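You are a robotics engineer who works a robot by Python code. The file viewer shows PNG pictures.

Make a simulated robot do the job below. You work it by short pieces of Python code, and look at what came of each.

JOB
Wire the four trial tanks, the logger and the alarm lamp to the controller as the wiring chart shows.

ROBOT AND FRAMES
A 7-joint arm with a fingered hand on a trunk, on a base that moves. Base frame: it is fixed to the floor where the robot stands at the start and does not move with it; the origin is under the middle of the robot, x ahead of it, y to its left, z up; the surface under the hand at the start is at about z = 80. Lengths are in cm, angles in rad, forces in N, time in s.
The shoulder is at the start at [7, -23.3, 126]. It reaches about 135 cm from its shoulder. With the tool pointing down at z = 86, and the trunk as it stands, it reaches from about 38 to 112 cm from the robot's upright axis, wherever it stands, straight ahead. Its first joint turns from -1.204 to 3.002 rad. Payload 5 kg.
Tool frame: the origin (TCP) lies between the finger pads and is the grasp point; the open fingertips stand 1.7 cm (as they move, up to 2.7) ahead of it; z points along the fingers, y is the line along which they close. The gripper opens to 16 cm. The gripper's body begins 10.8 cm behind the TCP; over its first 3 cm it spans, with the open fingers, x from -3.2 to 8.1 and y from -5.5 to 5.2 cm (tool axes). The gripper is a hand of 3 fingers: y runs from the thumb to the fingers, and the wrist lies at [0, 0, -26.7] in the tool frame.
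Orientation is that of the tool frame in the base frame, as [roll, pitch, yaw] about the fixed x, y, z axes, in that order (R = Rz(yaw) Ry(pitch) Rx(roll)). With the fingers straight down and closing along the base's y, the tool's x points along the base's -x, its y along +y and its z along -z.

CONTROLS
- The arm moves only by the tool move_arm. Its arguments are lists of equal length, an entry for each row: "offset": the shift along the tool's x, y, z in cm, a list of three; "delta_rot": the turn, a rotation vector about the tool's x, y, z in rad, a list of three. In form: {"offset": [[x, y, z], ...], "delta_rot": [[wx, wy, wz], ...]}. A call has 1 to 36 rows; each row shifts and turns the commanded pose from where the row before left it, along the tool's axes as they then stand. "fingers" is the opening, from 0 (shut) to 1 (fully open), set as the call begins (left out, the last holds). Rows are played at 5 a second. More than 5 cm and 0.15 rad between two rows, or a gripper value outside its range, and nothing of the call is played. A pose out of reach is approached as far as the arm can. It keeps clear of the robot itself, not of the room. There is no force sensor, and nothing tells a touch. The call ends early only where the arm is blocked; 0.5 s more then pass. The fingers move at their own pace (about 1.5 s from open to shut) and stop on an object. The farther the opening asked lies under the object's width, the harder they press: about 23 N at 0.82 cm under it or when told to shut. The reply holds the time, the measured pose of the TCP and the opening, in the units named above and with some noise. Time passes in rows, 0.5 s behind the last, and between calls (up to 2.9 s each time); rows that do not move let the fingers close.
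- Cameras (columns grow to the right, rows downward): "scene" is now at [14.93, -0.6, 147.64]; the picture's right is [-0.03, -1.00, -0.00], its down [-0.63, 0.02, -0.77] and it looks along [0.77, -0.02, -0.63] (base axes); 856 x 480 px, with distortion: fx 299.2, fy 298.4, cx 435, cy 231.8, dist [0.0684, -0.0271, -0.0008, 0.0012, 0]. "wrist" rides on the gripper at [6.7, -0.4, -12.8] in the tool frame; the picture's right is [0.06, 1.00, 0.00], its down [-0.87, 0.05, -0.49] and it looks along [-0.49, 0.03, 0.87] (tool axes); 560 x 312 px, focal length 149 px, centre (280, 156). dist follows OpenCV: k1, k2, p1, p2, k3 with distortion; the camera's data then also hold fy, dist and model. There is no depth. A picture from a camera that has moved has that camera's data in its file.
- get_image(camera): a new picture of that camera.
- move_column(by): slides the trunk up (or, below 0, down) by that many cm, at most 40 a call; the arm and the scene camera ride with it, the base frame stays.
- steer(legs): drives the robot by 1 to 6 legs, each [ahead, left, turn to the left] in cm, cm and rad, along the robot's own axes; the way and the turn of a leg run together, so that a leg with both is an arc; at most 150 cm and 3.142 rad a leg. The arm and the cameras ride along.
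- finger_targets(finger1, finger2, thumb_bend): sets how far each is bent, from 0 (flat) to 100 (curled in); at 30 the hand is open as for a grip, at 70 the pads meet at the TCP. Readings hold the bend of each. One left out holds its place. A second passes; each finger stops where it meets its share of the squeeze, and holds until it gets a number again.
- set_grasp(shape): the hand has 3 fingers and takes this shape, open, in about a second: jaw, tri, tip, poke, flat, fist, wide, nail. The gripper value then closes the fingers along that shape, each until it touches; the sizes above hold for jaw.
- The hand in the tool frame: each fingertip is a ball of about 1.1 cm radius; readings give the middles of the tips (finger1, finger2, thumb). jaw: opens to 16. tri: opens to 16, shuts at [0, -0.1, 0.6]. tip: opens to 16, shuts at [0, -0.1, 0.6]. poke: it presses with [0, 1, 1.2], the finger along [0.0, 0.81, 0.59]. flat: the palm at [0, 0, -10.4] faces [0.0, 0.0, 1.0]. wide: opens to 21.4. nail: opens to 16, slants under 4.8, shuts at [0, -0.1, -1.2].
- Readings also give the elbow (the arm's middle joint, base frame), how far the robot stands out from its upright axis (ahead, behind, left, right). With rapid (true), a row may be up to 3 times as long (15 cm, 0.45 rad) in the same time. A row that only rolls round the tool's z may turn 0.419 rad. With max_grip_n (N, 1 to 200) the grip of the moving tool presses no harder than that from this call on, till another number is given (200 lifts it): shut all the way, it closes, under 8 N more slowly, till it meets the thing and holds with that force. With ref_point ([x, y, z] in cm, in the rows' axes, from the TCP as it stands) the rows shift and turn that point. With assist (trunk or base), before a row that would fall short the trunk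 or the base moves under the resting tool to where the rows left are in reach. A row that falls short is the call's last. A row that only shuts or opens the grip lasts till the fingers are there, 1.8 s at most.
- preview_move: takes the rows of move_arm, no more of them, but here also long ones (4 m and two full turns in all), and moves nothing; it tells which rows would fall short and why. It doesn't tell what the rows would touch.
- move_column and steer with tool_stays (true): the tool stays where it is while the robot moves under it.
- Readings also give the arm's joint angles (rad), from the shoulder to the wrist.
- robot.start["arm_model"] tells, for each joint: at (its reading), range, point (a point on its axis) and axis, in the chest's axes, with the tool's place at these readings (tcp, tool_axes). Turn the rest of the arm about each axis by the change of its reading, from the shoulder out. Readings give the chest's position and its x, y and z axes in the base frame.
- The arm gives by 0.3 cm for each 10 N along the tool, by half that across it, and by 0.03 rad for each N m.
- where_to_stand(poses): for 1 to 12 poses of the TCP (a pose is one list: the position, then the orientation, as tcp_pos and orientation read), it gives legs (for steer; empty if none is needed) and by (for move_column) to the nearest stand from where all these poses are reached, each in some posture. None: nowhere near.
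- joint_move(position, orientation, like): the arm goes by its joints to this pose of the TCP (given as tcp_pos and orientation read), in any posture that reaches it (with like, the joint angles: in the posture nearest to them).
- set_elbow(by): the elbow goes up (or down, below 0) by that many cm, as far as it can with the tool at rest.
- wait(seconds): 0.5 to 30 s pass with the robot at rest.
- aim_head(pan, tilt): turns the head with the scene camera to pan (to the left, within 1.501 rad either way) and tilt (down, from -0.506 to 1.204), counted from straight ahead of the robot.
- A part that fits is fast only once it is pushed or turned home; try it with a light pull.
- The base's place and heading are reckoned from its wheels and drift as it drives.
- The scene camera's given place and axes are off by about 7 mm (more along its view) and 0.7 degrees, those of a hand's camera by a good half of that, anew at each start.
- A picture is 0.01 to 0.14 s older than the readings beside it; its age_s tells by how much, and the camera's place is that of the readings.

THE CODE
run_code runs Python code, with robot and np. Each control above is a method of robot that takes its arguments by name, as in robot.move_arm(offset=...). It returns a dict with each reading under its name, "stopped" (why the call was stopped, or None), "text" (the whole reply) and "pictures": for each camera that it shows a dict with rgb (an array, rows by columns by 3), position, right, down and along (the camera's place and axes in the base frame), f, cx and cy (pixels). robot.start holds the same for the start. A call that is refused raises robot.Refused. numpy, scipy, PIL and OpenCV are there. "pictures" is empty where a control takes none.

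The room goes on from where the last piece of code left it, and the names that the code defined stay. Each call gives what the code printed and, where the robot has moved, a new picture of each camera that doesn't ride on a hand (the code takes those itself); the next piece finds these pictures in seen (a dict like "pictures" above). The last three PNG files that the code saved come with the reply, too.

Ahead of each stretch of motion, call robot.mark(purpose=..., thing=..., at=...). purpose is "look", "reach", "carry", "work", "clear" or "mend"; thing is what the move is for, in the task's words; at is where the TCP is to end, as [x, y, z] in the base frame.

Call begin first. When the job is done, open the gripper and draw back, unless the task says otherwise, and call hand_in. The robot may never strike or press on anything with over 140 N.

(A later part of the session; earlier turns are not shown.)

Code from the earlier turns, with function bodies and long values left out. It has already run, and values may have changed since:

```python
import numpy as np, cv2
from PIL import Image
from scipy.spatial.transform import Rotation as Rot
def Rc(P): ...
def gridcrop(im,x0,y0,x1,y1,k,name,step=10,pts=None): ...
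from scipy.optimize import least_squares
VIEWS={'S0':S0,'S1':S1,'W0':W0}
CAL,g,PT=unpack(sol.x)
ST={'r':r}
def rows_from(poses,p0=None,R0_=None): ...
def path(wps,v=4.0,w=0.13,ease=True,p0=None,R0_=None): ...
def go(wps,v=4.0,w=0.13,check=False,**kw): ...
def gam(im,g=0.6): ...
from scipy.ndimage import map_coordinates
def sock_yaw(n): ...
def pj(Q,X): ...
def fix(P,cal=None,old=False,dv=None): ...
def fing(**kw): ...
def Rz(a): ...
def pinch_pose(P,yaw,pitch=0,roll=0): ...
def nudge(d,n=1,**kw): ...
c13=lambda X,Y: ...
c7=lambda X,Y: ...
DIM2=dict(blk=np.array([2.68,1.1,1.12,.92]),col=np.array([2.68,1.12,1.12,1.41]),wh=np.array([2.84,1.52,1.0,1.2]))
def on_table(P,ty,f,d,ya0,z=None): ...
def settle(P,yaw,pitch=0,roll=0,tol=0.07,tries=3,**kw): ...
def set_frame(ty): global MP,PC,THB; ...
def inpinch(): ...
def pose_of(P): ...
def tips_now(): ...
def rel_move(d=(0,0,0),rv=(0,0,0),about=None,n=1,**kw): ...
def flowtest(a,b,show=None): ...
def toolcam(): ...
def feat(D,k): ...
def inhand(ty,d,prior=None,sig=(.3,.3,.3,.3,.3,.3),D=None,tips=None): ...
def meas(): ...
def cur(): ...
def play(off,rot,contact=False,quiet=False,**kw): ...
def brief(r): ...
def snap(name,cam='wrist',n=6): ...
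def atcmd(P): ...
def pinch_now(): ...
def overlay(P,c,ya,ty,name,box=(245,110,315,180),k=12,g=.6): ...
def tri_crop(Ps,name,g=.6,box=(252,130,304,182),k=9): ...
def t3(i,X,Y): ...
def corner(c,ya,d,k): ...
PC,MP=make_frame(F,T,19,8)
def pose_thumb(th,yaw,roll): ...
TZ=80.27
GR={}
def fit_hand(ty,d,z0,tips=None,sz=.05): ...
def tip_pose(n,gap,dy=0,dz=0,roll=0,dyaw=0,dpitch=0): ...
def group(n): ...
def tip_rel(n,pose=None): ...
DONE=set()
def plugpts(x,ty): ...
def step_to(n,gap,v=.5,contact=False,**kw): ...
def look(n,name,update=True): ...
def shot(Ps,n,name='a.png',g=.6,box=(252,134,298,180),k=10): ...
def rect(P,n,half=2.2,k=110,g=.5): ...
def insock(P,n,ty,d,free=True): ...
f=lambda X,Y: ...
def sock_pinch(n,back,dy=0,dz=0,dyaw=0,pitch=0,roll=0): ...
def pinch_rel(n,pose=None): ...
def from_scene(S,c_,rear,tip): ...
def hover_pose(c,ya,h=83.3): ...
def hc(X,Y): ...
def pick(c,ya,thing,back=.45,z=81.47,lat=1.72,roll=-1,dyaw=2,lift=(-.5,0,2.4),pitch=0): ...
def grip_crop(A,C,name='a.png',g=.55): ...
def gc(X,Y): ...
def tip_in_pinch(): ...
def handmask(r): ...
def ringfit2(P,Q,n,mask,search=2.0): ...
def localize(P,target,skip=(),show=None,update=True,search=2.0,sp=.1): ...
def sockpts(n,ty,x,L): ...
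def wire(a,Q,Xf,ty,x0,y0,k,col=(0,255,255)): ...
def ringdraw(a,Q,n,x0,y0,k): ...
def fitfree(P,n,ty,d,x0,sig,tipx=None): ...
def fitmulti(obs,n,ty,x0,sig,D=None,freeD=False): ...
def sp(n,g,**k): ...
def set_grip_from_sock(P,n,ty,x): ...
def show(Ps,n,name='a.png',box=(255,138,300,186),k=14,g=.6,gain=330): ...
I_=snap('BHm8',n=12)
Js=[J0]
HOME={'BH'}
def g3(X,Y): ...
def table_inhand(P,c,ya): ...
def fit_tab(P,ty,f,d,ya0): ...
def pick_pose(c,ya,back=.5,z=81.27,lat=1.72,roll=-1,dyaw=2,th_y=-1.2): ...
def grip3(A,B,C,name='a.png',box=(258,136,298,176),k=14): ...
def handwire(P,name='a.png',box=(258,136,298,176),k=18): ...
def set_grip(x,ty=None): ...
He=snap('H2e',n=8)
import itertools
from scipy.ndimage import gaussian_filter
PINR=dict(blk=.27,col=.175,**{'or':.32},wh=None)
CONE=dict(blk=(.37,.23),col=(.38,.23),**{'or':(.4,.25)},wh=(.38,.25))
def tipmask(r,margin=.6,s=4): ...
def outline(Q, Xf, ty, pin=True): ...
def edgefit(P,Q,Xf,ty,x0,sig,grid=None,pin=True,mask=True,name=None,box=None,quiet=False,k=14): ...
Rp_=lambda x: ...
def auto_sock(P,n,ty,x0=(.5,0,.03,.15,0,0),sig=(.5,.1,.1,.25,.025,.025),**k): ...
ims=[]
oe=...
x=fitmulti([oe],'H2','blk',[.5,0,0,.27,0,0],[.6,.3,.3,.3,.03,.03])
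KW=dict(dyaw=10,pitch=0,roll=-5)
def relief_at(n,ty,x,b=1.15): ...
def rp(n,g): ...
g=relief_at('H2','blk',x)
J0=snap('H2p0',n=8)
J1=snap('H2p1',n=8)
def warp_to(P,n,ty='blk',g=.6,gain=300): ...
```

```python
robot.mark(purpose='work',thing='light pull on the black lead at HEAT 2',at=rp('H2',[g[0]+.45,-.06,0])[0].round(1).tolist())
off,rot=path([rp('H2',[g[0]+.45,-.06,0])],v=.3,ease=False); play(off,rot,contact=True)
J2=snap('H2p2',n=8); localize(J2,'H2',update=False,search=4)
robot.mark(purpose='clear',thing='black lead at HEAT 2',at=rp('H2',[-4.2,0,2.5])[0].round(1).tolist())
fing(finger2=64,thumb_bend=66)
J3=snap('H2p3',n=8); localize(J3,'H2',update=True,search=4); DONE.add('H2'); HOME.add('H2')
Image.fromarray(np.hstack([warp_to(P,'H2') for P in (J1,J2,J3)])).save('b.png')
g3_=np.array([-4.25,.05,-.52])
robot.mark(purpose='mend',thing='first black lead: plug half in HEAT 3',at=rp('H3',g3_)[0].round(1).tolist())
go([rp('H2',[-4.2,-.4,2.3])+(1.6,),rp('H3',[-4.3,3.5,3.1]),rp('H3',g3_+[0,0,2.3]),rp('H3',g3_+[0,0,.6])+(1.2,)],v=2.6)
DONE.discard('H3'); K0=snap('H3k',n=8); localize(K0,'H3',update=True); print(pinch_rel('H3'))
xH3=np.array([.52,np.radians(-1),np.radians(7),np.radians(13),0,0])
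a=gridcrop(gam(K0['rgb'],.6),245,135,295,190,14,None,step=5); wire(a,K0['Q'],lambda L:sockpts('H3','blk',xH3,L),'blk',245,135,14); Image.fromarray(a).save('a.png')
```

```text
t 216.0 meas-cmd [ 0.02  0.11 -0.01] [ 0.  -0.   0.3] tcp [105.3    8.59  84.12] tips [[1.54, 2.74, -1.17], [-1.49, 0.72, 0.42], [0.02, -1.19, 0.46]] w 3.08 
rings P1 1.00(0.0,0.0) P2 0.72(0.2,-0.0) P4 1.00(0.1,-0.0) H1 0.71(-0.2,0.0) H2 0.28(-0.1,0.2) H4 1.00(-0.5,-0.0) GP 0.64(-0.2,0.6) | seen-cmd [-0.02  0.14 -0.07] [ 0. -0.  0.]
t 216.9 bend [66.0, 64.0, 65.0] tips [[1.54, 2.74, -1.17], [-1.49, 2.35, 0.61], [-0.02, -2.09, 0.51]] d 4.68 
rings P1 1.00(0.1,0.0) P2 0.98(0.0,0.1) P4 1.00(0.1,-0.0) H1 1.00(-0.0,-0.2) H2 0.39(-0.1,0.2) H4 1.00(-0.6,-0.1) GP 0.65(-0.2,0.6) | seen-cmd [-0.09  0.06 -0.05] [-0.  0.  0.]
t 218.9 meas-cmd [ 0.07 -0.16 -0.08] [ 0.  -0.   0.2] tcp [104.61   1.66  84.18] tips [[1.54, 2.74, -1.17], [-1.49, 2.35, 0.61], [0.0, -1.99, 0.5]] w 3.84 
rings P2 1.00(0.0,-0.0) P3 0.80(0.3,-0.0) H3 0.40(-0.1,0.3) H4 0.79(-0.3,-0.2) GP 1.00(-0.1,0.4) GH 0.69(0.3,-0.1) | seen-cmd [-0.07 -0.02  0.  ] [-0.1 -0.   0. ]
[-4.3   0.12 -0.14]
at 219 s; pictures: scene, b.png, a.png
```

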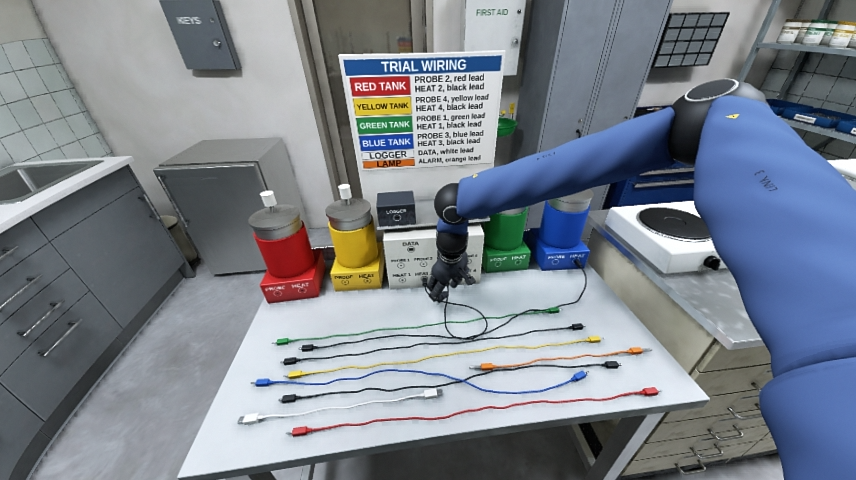

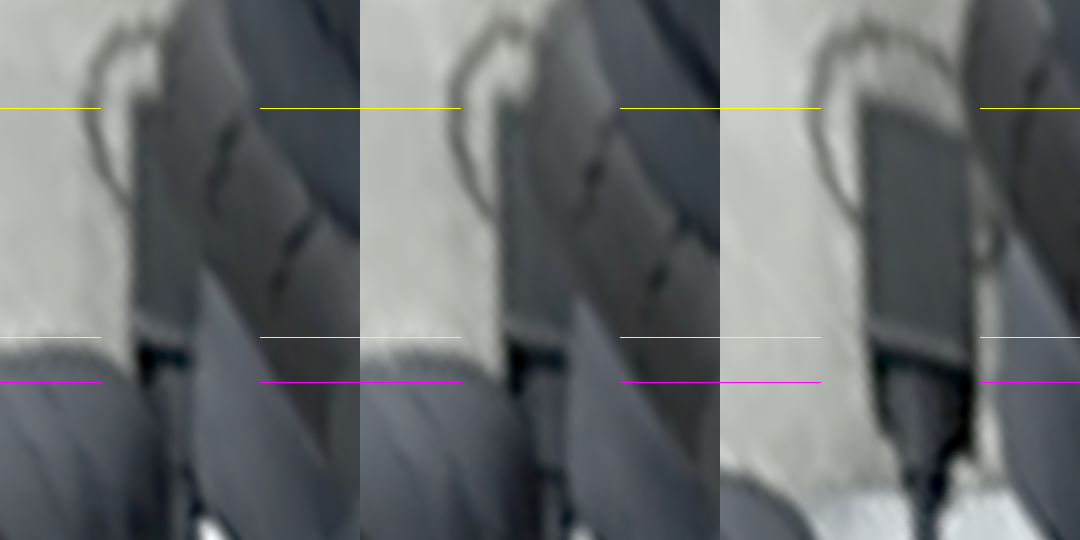

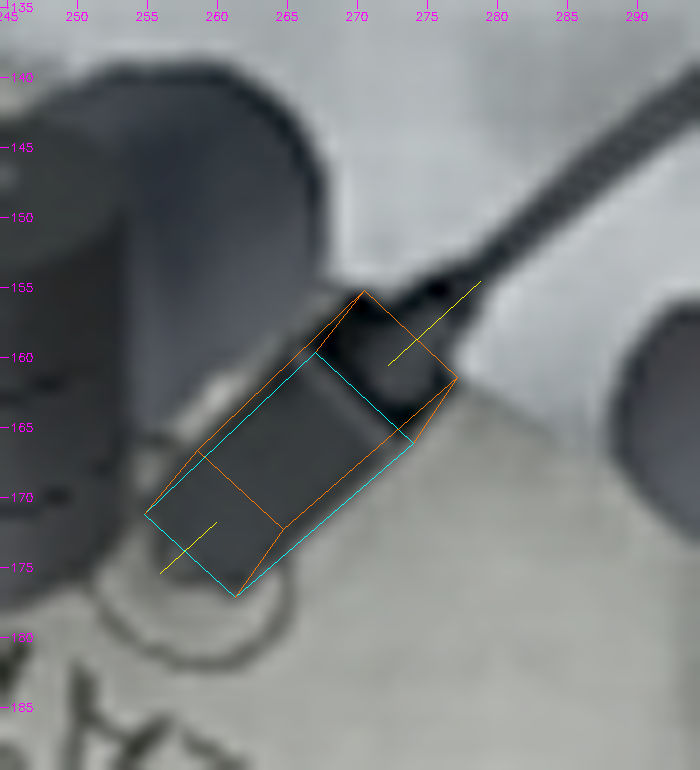

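```python
def press(n,ty,g,gap,thing,extra=.5,close=True,purpose='work'):
    g=np.array(g,float); robot.mark(purpose=purpose,thing='press '+thing+' home',at=rp(n,[g[0]+gap+extra,-.06,0])[0].round(1).tolist())
    if close:
        if np.linalg.norm(rp(n,g)[0]-cur()[0])>.08: go([rp(n,g)],v=.9,w=.08,contact=True,max_grip_n=200)
        fing(finger2=72,thumb_bend=71)
    J0=snap(n+'p0',n=6); localize(J0,n,update=False)
    go([rp(n,[g[0]+.2,-.06,0]),rp(n,[g[0]+gap+extra,-.06,0])],v=.28,contact=True,max_grip_n=200)
    J1=snap(n+'p1',n=8); localize(J1,n,update=False,search=4); print(inpinch().tolist(),pinch_rel(n))
    return J0,J1
J0,J1=press('H3','blk',[-4.22,0,-.5],.52,'the black plug in HEAT 3',purpose='mend')
Image.fromarray(np.hstack([warp_to(P,'H3') for P in (K0,J0,J1)])).save('b.png')
```

```text
t 219.5 meas-cmd [ 0.13 -0.2   0.07] [-0.  -0.   0.1] tcp [104.62   1.66  83.62] tips [[1.54, 2.74, -1.17], [-1.49, 2.35, 0.61], [0.0, -1.99, 0.5]] w 3.84 
t 220.8 bend [66.0, 71.0, 70.0] tips [[1.54, 2.74, -1.17], [-1.48, 0.91, 0.5], [0.01, -1.0, 0.42]] d 2.42 
rings P2 0.76(0.1,-0.3) P4 0.60(-0.3,-0.0) H3 0.38(0.1,0.4) H4 0.83(0.0,-0.0) GP 1.00(0.6,0.8) | seen-cmd [-0.05 -0.03 -0.04] [-0.1 -0.   0.2]
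t 222.3 meas-cmd [-0.33  0.09 -0.19] [0.  0.3 0.6] tcp [105.63   1.55  84.12] tips [[1.54, 2.74, -1.17], [-1.49, 0.94, 0.37], [-0.06, -0.95, 0.31]] w 2.9 
rings P2 1.00(0.0,0.0) P3 0.77(0.1,-0.0) H4 1.00(-0.1,-0.0) GP 1.00(0.7,0.6) | seen-cmd [-0.4   0.06 -0.22] [-0.2  0.   0.3]
[[-3.54, 1.55, 0.61], [0.26, 1.09, 0.3], [-0.29, -1.21, 0.17]] [-3.2   0.08 -0.2 ]
at 222 s; pictures: scene, b.png
```

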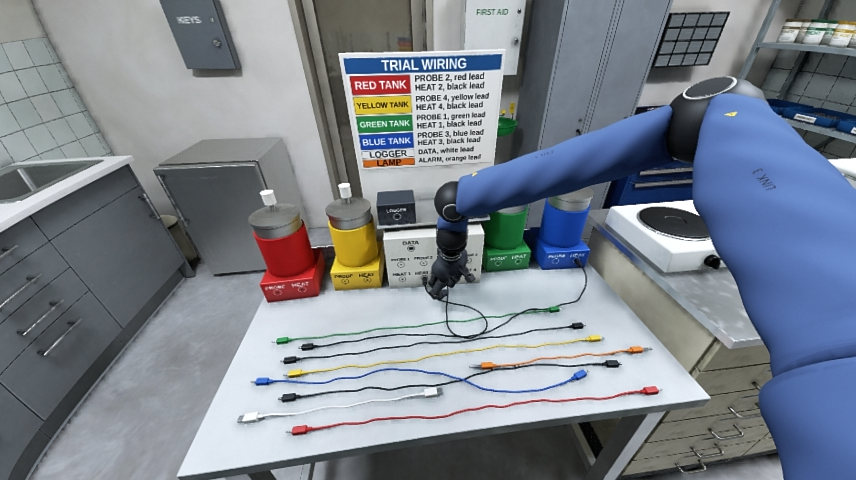

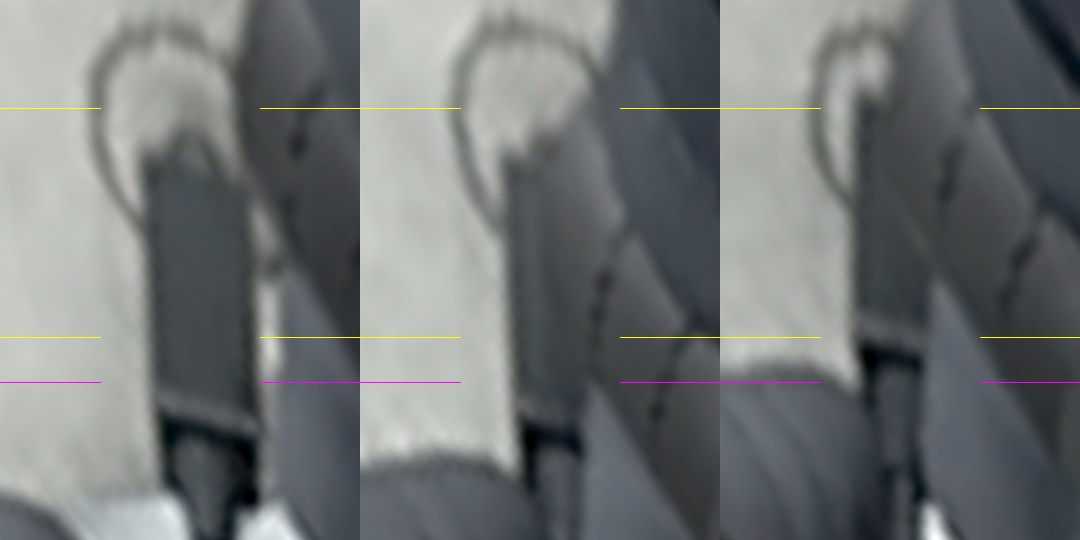

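```python
def finish(n,ty,thing,back=.78):
    g=pinch_rel(n); tg=sock_pinch(n,-g[0]+back,dy=g[1],dz=g[2],**KW)
    robot.mark(purpose='work',thing='light pull on '+thing,at=tg[0].round(1).tolist())
    off,rot=path([tg],v=.3,ease=False); play(off,rot,contact=True)
    J2=snap(n+'p2',n=6); localize(J2,n,update=False,search=4)
    robot.mark(purpose='clear',thing=thing,at=(tg[0]+[0,0,2.4]).round(1).tolist())
    fing(finger2=65.5,thumb_bend=69.5)
    J3=snap(n+'p3',n=8); localize(J3,n,update=True,search=4); DONE.add(n); HOME.add(n)
    return J2,J3
J2,J3=finish('H3','blk','the black lead at HEAT 3',back=.8)
Image.fromarray(np.hstack([warp_to(P,'H3') for P in (J1,J2,J3)])).save('b.png')
def topview(S,name='s.png',x=(64,116),y=(60,-54),k=14,z=None):
    Q=fix(S); X,Y=np.meshgrid(np.arange(x[1],x[0],-1/k),np.arange(y[0],y[1],-1/k),indexing='ij')
    uv=pj(Q,np.stack([X,Y,np.full_like(X,TZ+.45 if z is None else z)],-1).reshape(-1,3)).reshape(*X.shape,2).astype(np.float32)
    a=cv2.remap(S['rgb'],uv[...,0],uv[...,1],cv2.INTER_CUBIC); st=10 if k<20 else 2
    for xx in range((int(x[0])//st+1)*st,int(x[1]),st):
        r_=int((x[1]-xx)*k); cv2.line(a,(0,r_),(10,r_),(255,0,255),1); cv2.putText(a,str(xx),(12,r_+4),0,.4,(255,0,255),1)
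    for yy in range((int(y[1])//st+1)*st,int(y[0]),st):
        c_=int((y[0]-yy)*k); cv2.line(a,(c_,0),(c_,10),(255,0,255),1); cv2.putText(a,str(yy),(c_-10,22),0,.4,(255,0,255),1)
    ST['tv']=(x[1],y[0],k)
    if name: Image.fromarray(a).save(name)
    return a
def tv(X,Y): x1,y0,k=ST['tv']; return np.array([x1-Y/k,y0-X/k,TZ+.5])
def tvplug(rear,front):
    a,b=tv(*rear),tv(*front); d=b-a; return (a+b)/2,np.degrees(np.arctan2(d[1],d[0]))
Ps=snap('s','scene',8); topview(Ps);
```

```text
t 223.4 meas-cmd [0.12 0.01 0.03] [0.1 0.  0.2] tcp [104.83   1.59  84.12] tips [[1.54, 2.74, -1.17], [-1.48, 0.77, 0.44], [-0.01, -1.13, 0.38]] w 3.05 
rings P2 1.00(-0.0,0.0) P3 0.69(0.3,-0.1) H4 1.00(-0.1,0.0) GP 1.00(0.3,0.5) GH 0.68(0.4,-0.0) | seen-cmd [ 0.09  0.04 -0.04] [-0.1 -0.1  0.2]
t 224.5 bend [66.0, 65.0, 68.0] tips [[1.54, 2.74, -1.17], [-1.53, 2.13, 0.61], [0.01, -1.43, 0.57]] d 3.88 
rings P2 1.00(0.0,-0.0) P3 0.73(0.4,0.1) H3 0.29(-0.1,0.3) H4 0.98(-0.1,-0.1) GP 1.00(0.1,0.4) GH 0.67(0.6,-0.2) | seen-cmd [-0.01  0.04  0.04] [-0.1 -0.   0.1]
at 225 s; pictures: scene, b.png, s.png
```

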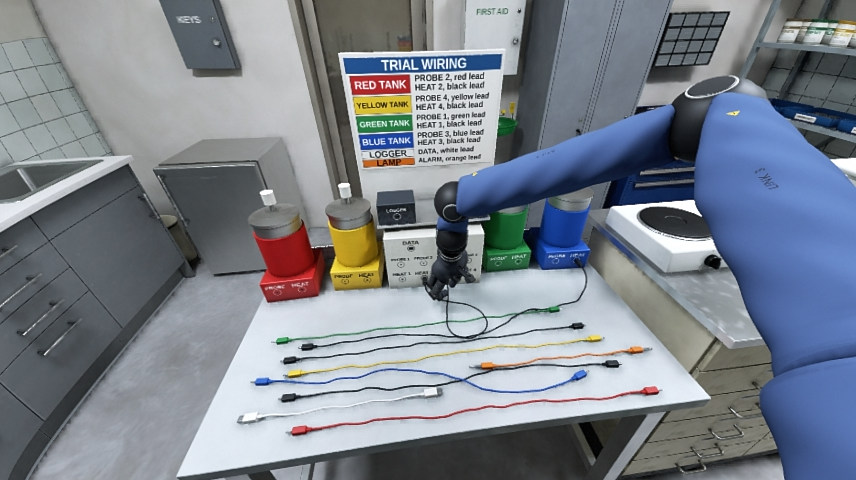

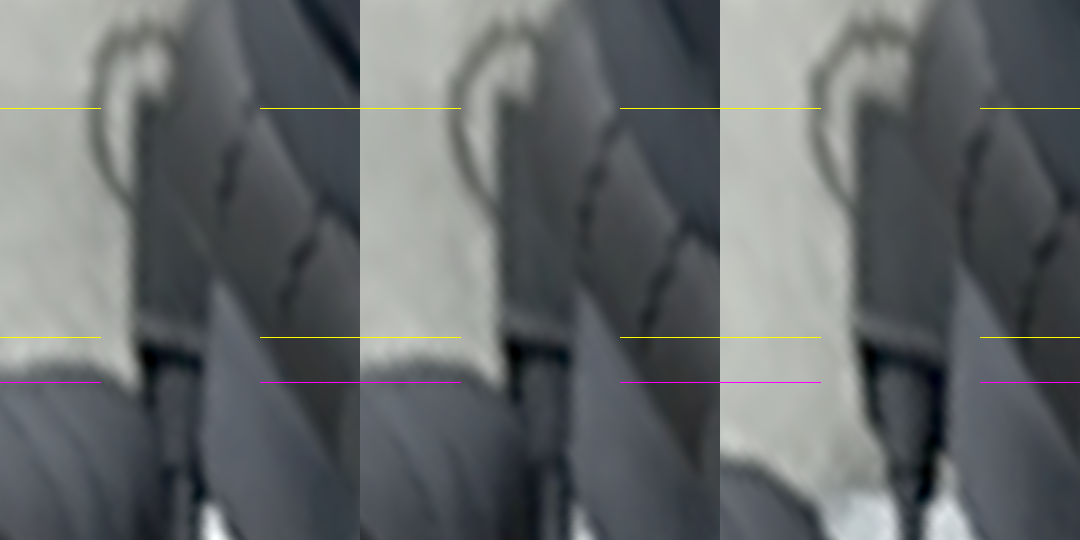

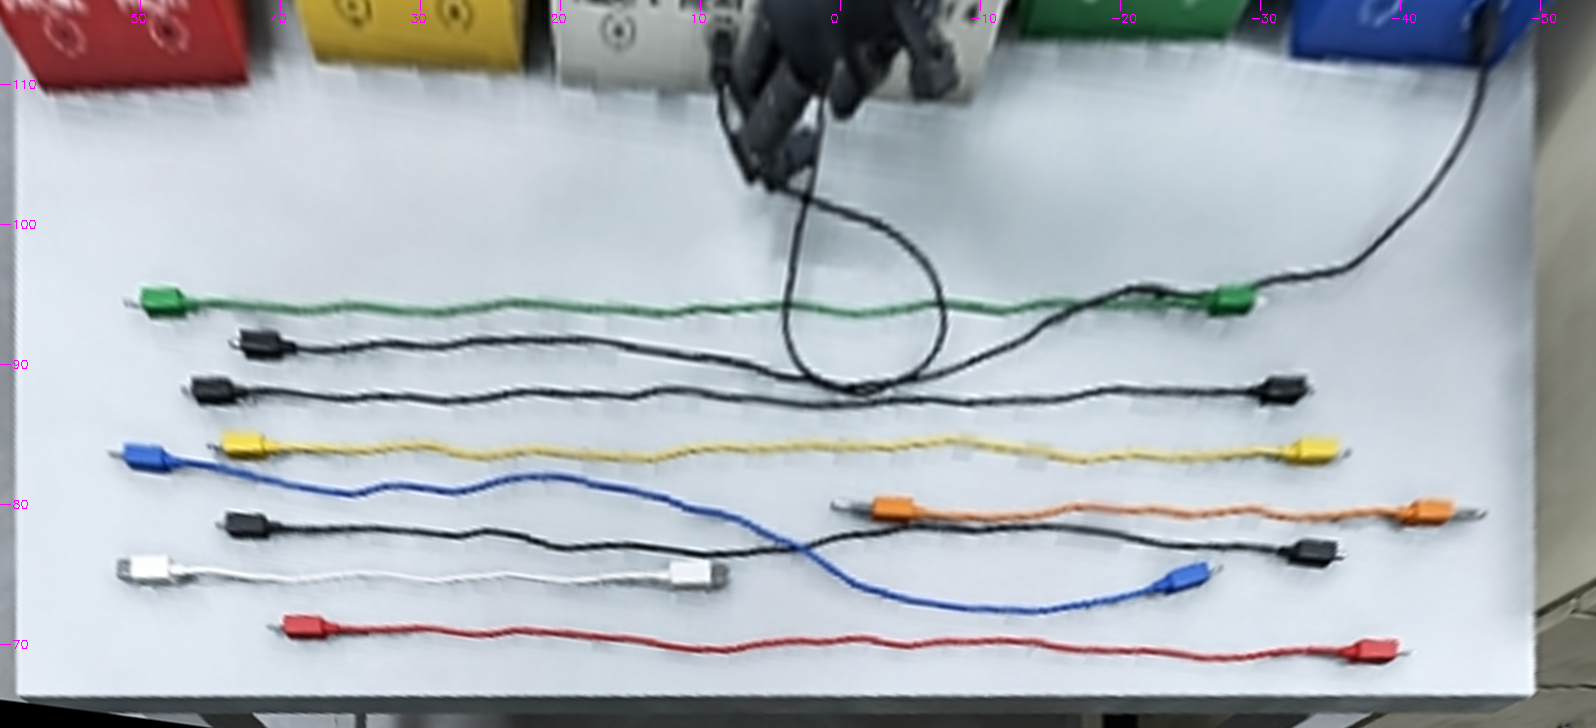

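```python
def hover2(c,ya,h=83.2):
    p,R=pick_pose(c,ya,back=.6,z=h,lat=2.15,roll=-3,dyaw=2,th_y=-1.38); return p,R
def auto_table(P,ty,c,ya,**k):
    Q=fix(atcmd(P)); z=TZ+DIM2[ty][2]/2
    Xf=lambda x,L:np.array([x[0],x[1],z])+np.array(L,float)@Rz(np.degrees(x[2])).T
    g=np.arange(-.6,.61,.15)
    x,sd=edgefit(P,Q,Xf,ty,[c[0],c[1],np.radians(ya)],[.6,.6,.15],grid={0:g,1:g,2:np.radians([-8,-4,0,4,8])},**k)
    print('plug',x[:2].round(2),'yaw %.1f'%np.degrees(x[2]),'sd',sd.round(3)); return np.r_[x[:2],z],np.degrees(x[2])
CONE.update(blk=(.42,.26),col=(.43,.26))
def look_table(name,ty,c,ya):
    P=snap(name,n=8); c2,ya2=auto_table(P,ty,c,ya)
    w=cv2.resize(P['rgb'][0:235,140:420],None,fx=2.5,fy=2.5,interpolation=cv2.INTER_CUBIC)[:588]; f=P['fitim']
    raw=gridcrop(gam(P['rgb'],.6),258,122,308,164,14,None,step=5)
    Image.fromarray(np.hstack([f,w[:f.shape[0]]])).save('a.png'); return P,c2,ya2
c0,ya0=tvplug((233,391),(192,389)); print(c0,ya0)
hp=hover2(c0,ya0); robot.mark(purpose='reach',thing='third black lead, left plug',at=hp[0].round(1).tolist())
g=pinch_rel('H3')
go([sock_pinch('H3',-g[0]+.2,dy=0,dz=2.3,**KW)+(1.6,),pinch_pose([101,7,89],18,0,-4),pinch_pose([95,24,89.5],52,0,-3),pinch_pose([90,39,87],82,0,-3),hp+(2.5,)],v=4.4,w=.135,check=True,max_grip_n=8)
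Wh,c,ya=look_table('Wh4','blk',c0,ya0)
```

```text
[88.143 44.821 80.77 ] 87.20729763428652
16 every row is in reach
fingertips at the last pose, as now bent (base frame): [[87.1, 40.7, 83.6], [86.6, 44.2, 83.0], [90.4, 44.1, 83.2]]
t 228.9 meas-cmd [ 0.2  -0.09  0.02] [ 0.   0.1 -0.3] tcp [89.15 43.39 83.46] tips [[1.54, 2.74, -1.17], [-1.53, 2.13, 0.61], [0.01, -1.43, 0.57]] w 3.26 
edges 67/69 rms 0.36 plug [88.19 44.96] yaw 89.7 sd [0.012 0.037 0.01 ]
at 229 s; pictures: scene, a.png
```

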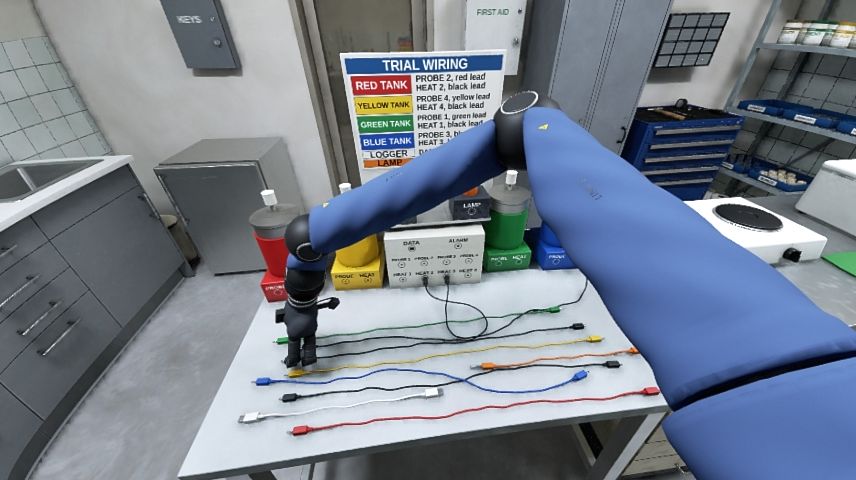

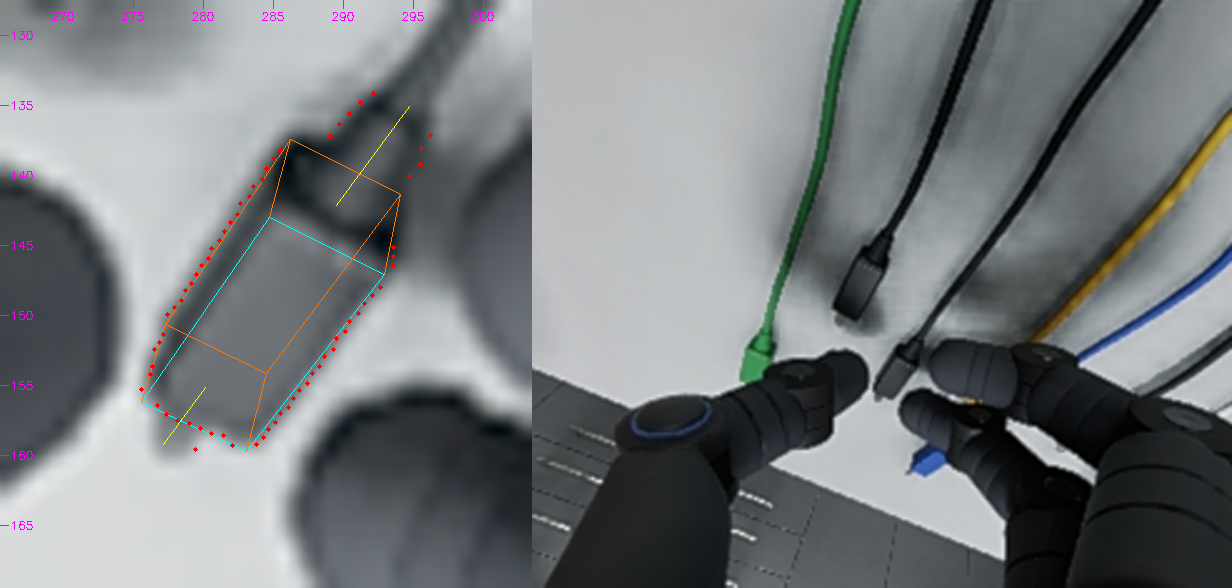

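```python
def pick2(c,ya,ty,thing,back=.65,z=81.38,lat=1.76,roll=-3,dyaw=2,force=8,lift=True):
    tg=pick_pose(c,ya,th_y=-1.38,back=back,z=z,lat=lat,roll=roll,dyaw=dyaw); l=Rz(ya)[:,1]
    robot.mark(purpose='reach',thing=thing,at=tg[0].round(1).tolist())
    go([(tg[0]-.1*l+[0,0,1.0],tg[1]),(tg[0]-.05*l+[0,0,.3],tg[1]),tg+(.3,)],v=.9,w=.08,contact=True,max_grip_n=force)
    pm,Rm=meas(); print('tips z',(pm+np.array(ST['r']['fingertips'])@Rm.T)[:,2])
    A=snap('g0'); fing(finger2=75); B=snap('g1'); C=B
    if lift:
        a=Rz(ya)[:,0]; robot.mark(purpose='carry',thing=thing,at=(cur()[0]+[0,0,2.7]-.5*a).round(1).tolist())
        p,R=cur(); off,rot=rows_from([(p-.2*z*a+[0,0,z],R) for z in (.4,1.1,2,2.7)],p,R); r=play(off,rot); brief(r); C=snap('g2',n=8)
    grip3(A,B,C); return A,B,C
def auto_hand(P,ty,x0,sig=(.4,.3,.03,.15,.02,.2),**k):
    Xf=lambda x,L:PC+(x[:3]+np.array(L,float)@Rot.from_euler('ZYX',[x[3],-x[4],x[5]]).as_matrix().T)@MP.T
    x,sd=edgefit(P,toolcam(),Xf,ty,x0,sig,grid={0:np.arange(-.45,.46,.15),1:np.arange(-.3,.31,.1),3:np.radians([-6,-3,0,3,6]),5:np.radians([-10,0,10])},**k)
    print('in hand',x[:3].round(2),np.degrees(x[3:]).round(1),'sd',sd[:3].round(2),np.degrees(sd[3:]).round(1)); return x
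A,B,C=pick2(c,ya,'blk','third black lead, left plug')
cA,yA=auto_table(A,'blk',c,ya); print(((cA-c)@Rz(ya)).round(2)); table_inhand(A,c,ya)
x=auto_hand(C,'blk',[.6,-.05,-.58,0,.02,.2])
Image.fromarray(np.hstack([A['fitim'],C['fitim']])).save('b.png')
```

```text
t 230.2 meas-cmd [-0.02 -0.08  0.15] [0.2 0.  0.2] tcp [88.68 43.6  81.61] tips [[1.54, 2.74, -1.17], [-1.5, 1.78, 0.61], [0.01, -1.43, 0.57]] w 3.26 
tips z [81.948 81.306 81.482]
t 231.1 bend [66.0, 67.0, 69.0] tips [[1.54, 2.74, -1.17], [-1.5, 1.72, 0.71], [0.01, -1.43, 0.57]] d 3.50 
t 232.4 meas-cmd [-0.02 -0.06 -0.06] [ 0.1 -0.2  0.2] tcp [88.67 43.03 84.28] tips [[1.54, 2.74, -1.17], [-1.43, 1.77, 0.67], [0.01, -1.43, 0.57]] w 3.26 
t 232.4 bend [66.0, 66.0, 69.0] tips [[1.54, 2.74, -1.17], [-1.43, 1.77, 0.67], [0.01, -1.43, 0.57]] d 3.51 
edges 42/71 rms 0.24 plug [88.21 44.86] yaw 91.5 sd [0.014 0.036 0.01 ]
[-0.1  -0.02  0.  ]
on table, in pinch frame [ 0.57  0.13 -0.5 ] [-2.   0.1  3. ]
edges 31/70 rms 0.37 in hand [-0.29 -0.45 -0.58] [ 2.7  1.2 20.6] sd [0.15 0.03 0.03] [1.3 1.1 4.2]
at 232 s; pictures: scene, a.png, b.png
```

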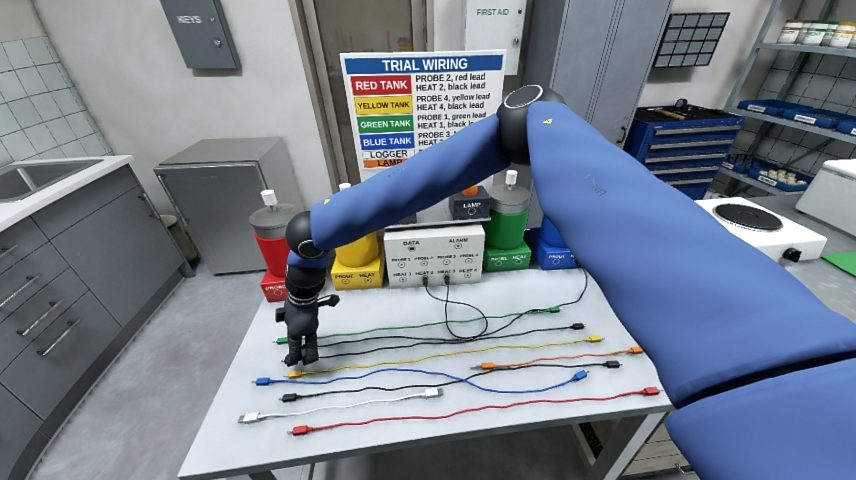

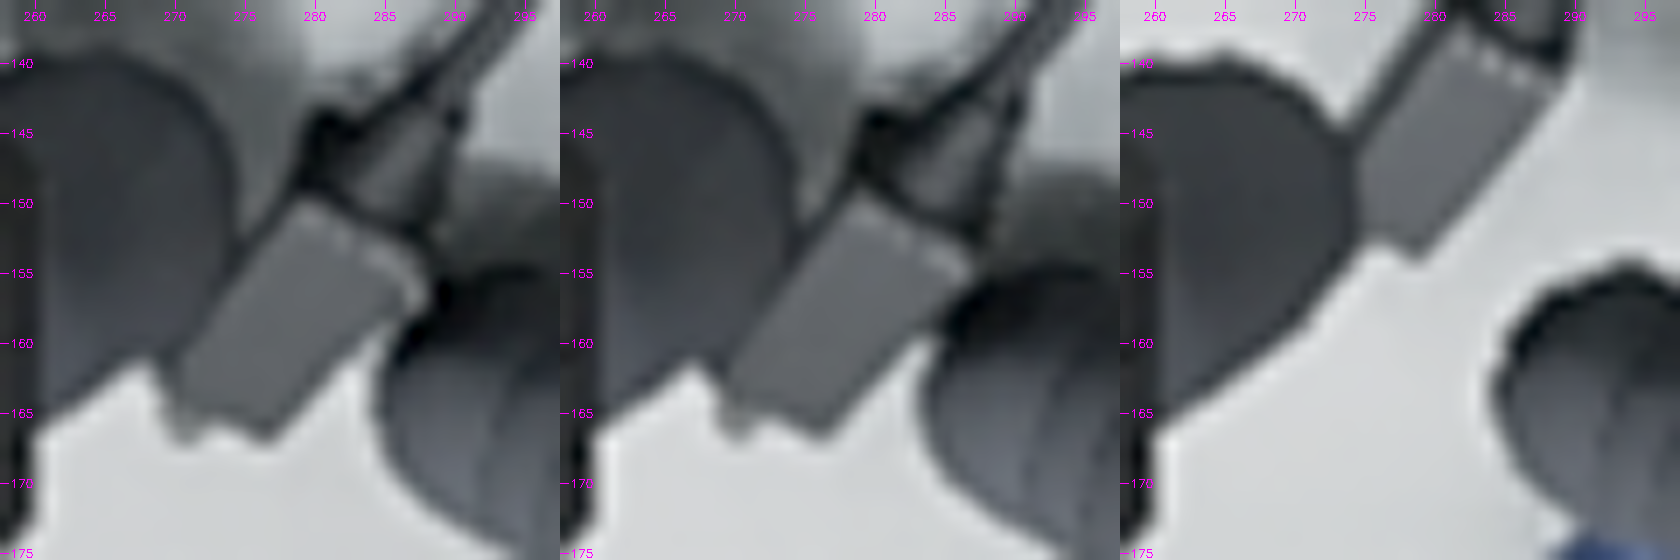

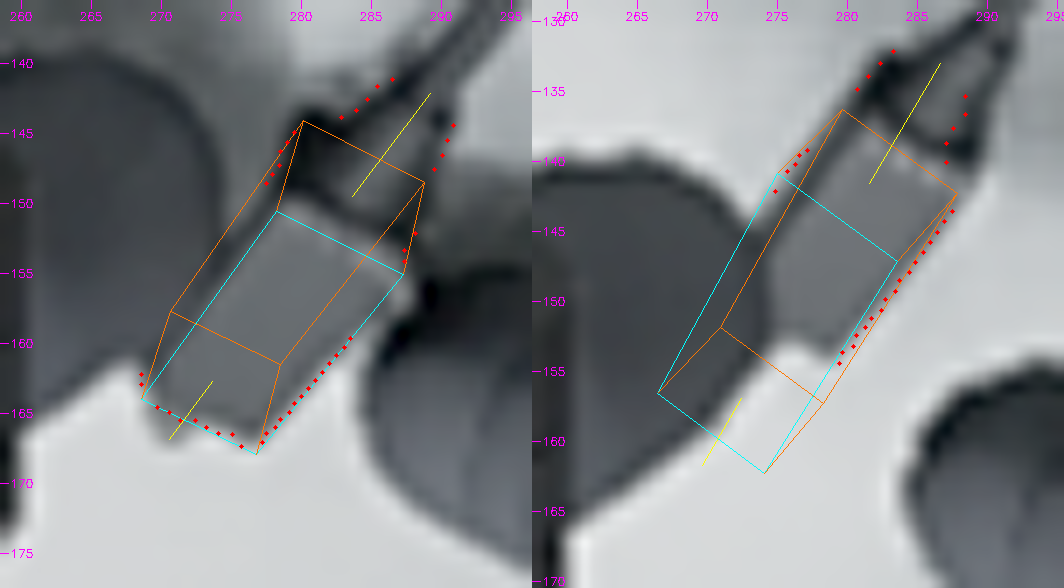

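```python
def pick2(c,ya,ty,thing,back=.65,z=81.48,lat=1.76,roll=-1.5,dyaw=2,force=8,purpose='reach',side=.1):
    tg=pick_pose(c,ya,th_y=-1.38,back=back,z=z,lat=lat,roll=roll,dyaw=dyaw); l=Rz(ya)[:,1]; a=Rz(ya)[:,0]
    robot.mark(purpose=purpose,thing=thing,at=tg[0].round(1).tolist())
    go([(tg[0]-side*l+[0,0,1.0],tg[1]),(tg[0]-side*.5*l+[0,0,.3],tg[1]),tg+(.3,)],v=.9,w=.08,contact=True,max_grip_n=force)
    pm,Rm=meas(); print('tips z',(pm+np.array(ST['r']['fingertips'])@Rm.T)[:,2])
    A=snap('g0'); dd=lambda:np.linalg.norm(np.diff(np.array(ST['r']['fingertips'])[1:],axis=0))
    fing(finger2=75)
    if dd()>DIM2[ty][1]+2.33:
        print('finger stuck'); rel_move([0,0,.12],contact=True); fing(finger2=75)
    B=snap('g1'); C=B
    if dd()<DIM2[ty][1]+2.33:
        robot.mark(purpose='carry',thing=thing,at=(cur()[0]+[0,0,2.7]-.5*a).round(1).tolist())
        p,R=cur(); off,rot=rows_from([(p-.2*z*a+[0,0,z],R) for z in (.4,1.1,2,2.7)],p,R); r=play(off,rot); brief(r); C=snap('g2',n=8)
    grip3(A,B,C); return A,B,C
c,ya=auto_table(C,'blk',cA,yA)
A,B,C=pick2(c,ya,'blk','third black lead, left plug',purpose='mend',side=0)
cA,yA=auto_table(A,'blk',c,ya); print(((cA-c)@Rz(ya)).round(2)); table_inhand(A,c,ya)
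x=auto_hand(C,'blk',[.6,-.05,-.62,0,.02,.2])
Image.fromarray(np.hstack([A['fitim'],C['fitim']])).save('b.png')
```

```text
edges 53/70 rms 0.40 plug [88.21 44.82] yaw 90.3 sd [0.015 0.06  0.012]
t 233.6 meas-cmd [-0.15  0.12  0.03] [0.2 0.1 0. ] tcp [88.71 43.47 81.75] tips [[1.54, 2.74, -1.17], [-1.43, 1.77, 0.67], [0.01, -1.43, 0.57]] w 3.26 
tips z [82.012 81.302 81.46 ]
t 234.8 bend [66.0, 70.0, 69.0] tips [[1.54, 2.74, -1.17], [-1.55, 1.13, 0.45], [0.01, -1.43, 0.57]] d 3.00 
t 236.0 meas-cmd [-0.11  0.11  0.  ] [ 0.3 -0.1  0. ] tcp [88.67 42.98 84.45] tips [[1.54, 2.74, -1.17], [-1.55, 1.13, 0.45], [0.01, -1.43, 0.57]] w 3.33 
t 236.0 bend [66.0, 70.0, 69.0] tips [[1.54, 2.74, -1.17], [-1.55, 1.13, 0.45], [0.01, -1.43, 0.57]] d 3.00 
edges 45/70 rms 0.29 plug [88.27 44.61] yaw 91.2 sd [0.014 0.035 0.01 ]
[-0.21 -0.06  0.  ]
on table, in pinch frame [ 0.57  0.12 -0.64] [-2.   0.1  1.5]
edges 33/70 rms 0.17 in hand [ 0.52 -0.15 -0.62] [-5.9  1.1  9.8] sd [0.05 0.02 0.03] [0.8 1.1 2.7]
at 236 s; pictures: scene, a.png, b.png
```

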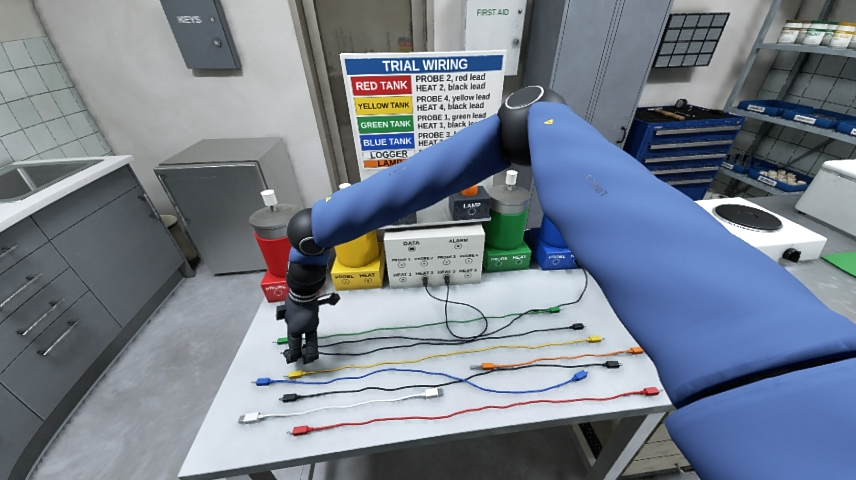

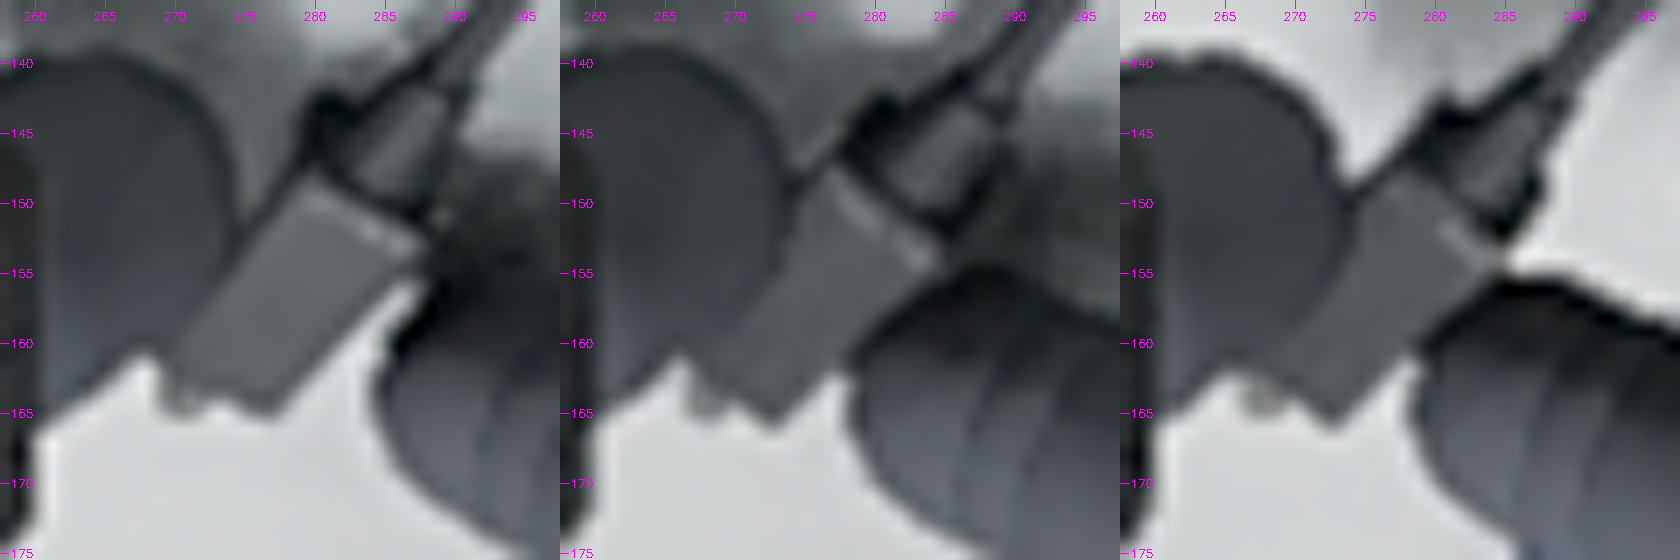

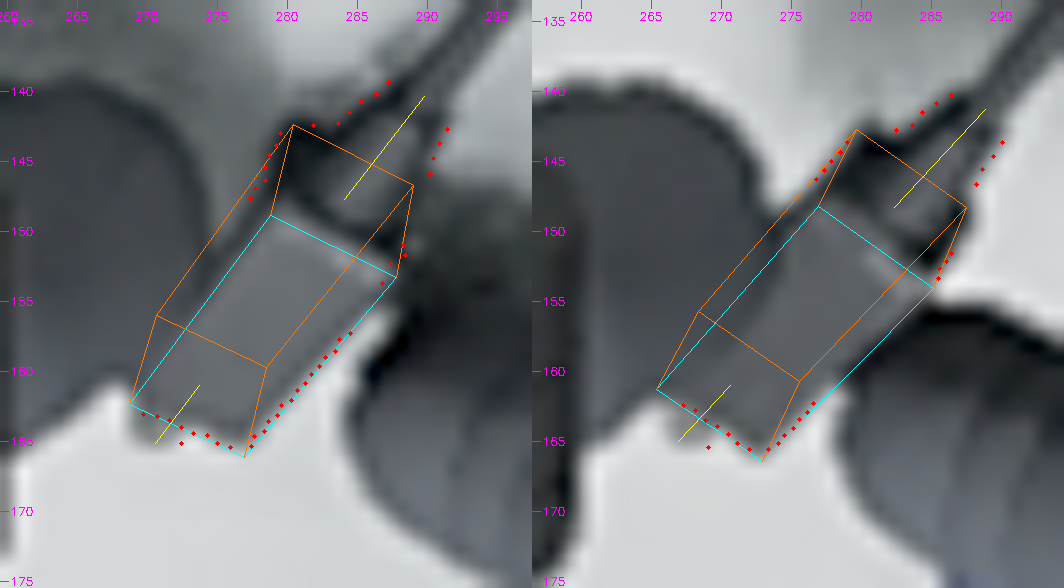

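```python
set_grip(x,'blk'); C0=C
def carry(n,mid,thing,gap=.7,v=3.8,**kw):
    robot.mark(purpose='carry',thing=thing,at=tip_pose(n,gap,**kw)[0].round(1).tolist())
    wps=mid+[tip_pose(n,3.2,dz=1.0,**kw),tip_pose(n,gap,**kw)+(1.4,)]
    off,rot=path(wps,v=v,w=.135); pv=robot.preview_move(offset=off[:36],delta_rot=rot[:36])['text']
    if 'every row is in reach' not in pv: print(pv); return None
    play(off,rot); P=look(n,n+'a'); x0=GR['x'].copy()
    x=auto_hand(P,GR['ty'],x0,sig=(.2,.2,.03,.1,.02,.15)); print('change',(x-x0)[:3].round(2),np.degrees(x-x0)[3:].round(1))
    Image.fromarray(np.hstack([gridcrop(gam(p_['rgb'],.6),258,136,296,178,14,None,step=5) for p_ in (C0,P)]+[P['fitim']])).save('a.png'); return P,x
Ha,x=carry('H1',[pinch_pose([91.5,41,88],68),pinch_pose([96.5,34,90],25),pinch_pose([99.5,25,90],-8),pinch_pose([101.3,18,88],-8)],'third black lead to controller HEAT 1')
```

```text
tip in pinch [ 2.71 -0.38 -0.58]
t 240.4 meas-cmd [ 0.01 -0.03  0.12] [ 0.   0.3 -0.1] tcp [106.07  15.59  85.04] tips [[1.54, 2.74, -1.17], [-1.55, 1.13, 0.45], [0.01, -1.43, 0.57]] w 3.28 
rings P1 1.00(-0.1,0.1) P3 1.00(0.2,-0.1) H1 0.41(0.1,0.1) H4 1.00(-0.1,0.0) | seen-cmd [-0.04  0.07 -0.07] [-0.1  0.2 -0.2]
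tip [-0.74  0.02  0.01] [-0.3 -0.4 -0.1]
edges 33/71 rms 0.20 in hand [ 0.52 -0.17 -0.62] [-7.1  1.3 11.5] sd [0.05 0.02 0.03] [0.8 1.1 2.7]
change [-0.   -0.02  0.  ] [-1.2  0.1  1.8]
at 240 s; pictures: scene, a.png
```

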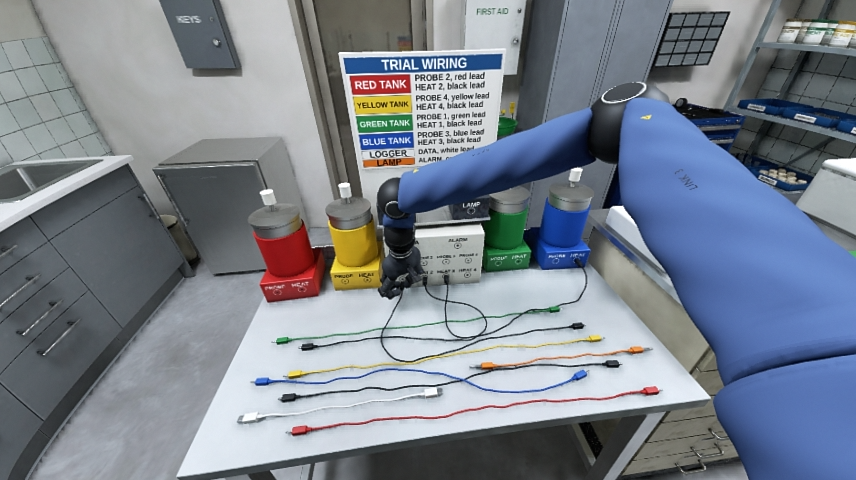

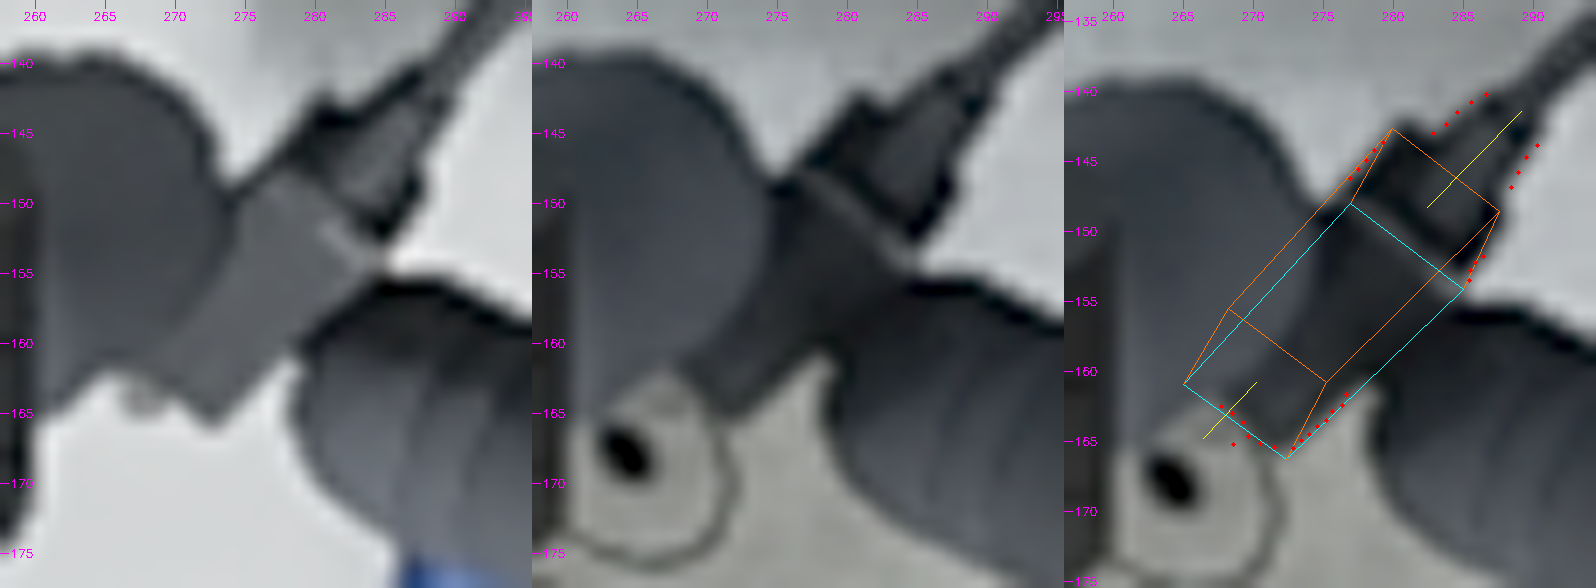

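```python
def start(n,thing,depth=.55,dz=0,dy=0,**kw):
    robot.mark(purpose='work',thing=thing,at=tip_pose(n,-depth,**kw)[0].round(1).tolist())
    go([tip_pose(n,.15,dz=dz,dy=dy,**kw)+(.45,),tip_pose(n,-depth,dz=dz,dy=dy,**kw)+(.25,)],contact=True)
    P=look(n,n+'c',update=False); print(inpinch().tolist()); return P
xm=(x+GR['x'])/2; xm[3]=x[3]; set_grip(xm)
Hc=start('H1','third black lead into HEAT 1',dz=-.02)
show([Ha,Hc],'H1',box=(258,136,296,178),k=14,g=.5,gain=300)
Image.fromarray(np.hstack([warp_to(P,'H1') for P in (Ha,Hc)]+[warp_to(VIEWS['H2d'],'H2')])).save('b.png')
```

```text
tip in pinch [ 2.7  -0.44 -0.58]
t 242.1 meas-cmd [0.08 0.09 0.03] [ 0.1 -0.3  0.1] tcp [107.32  15.54  84.92] tips [[1.54, 2.74, -1.17], [-1.48, 0.85, 0.36], [0.01, -1.43, 0.57]] w 3.28 
rings P1 1.00(0.0,0.0) P3 1.00(0.0,-0.0) H1 0.39(-0.2,0.0) H4 0.76(-0.1,0.1) | seen-cmd [ 0.08  0.12 -0.  ] [ 0.1 -0.1  0. ]
tip [ 0.63  0.13 -0.01] [0.  0.1 0.1]
[[-3.54, 1.55, 0.61], [0.28, 1.0, 0.32], [-0.09, -1.68, -0.03]]
at 242 s; pictures: scene, a.png, b.png
```

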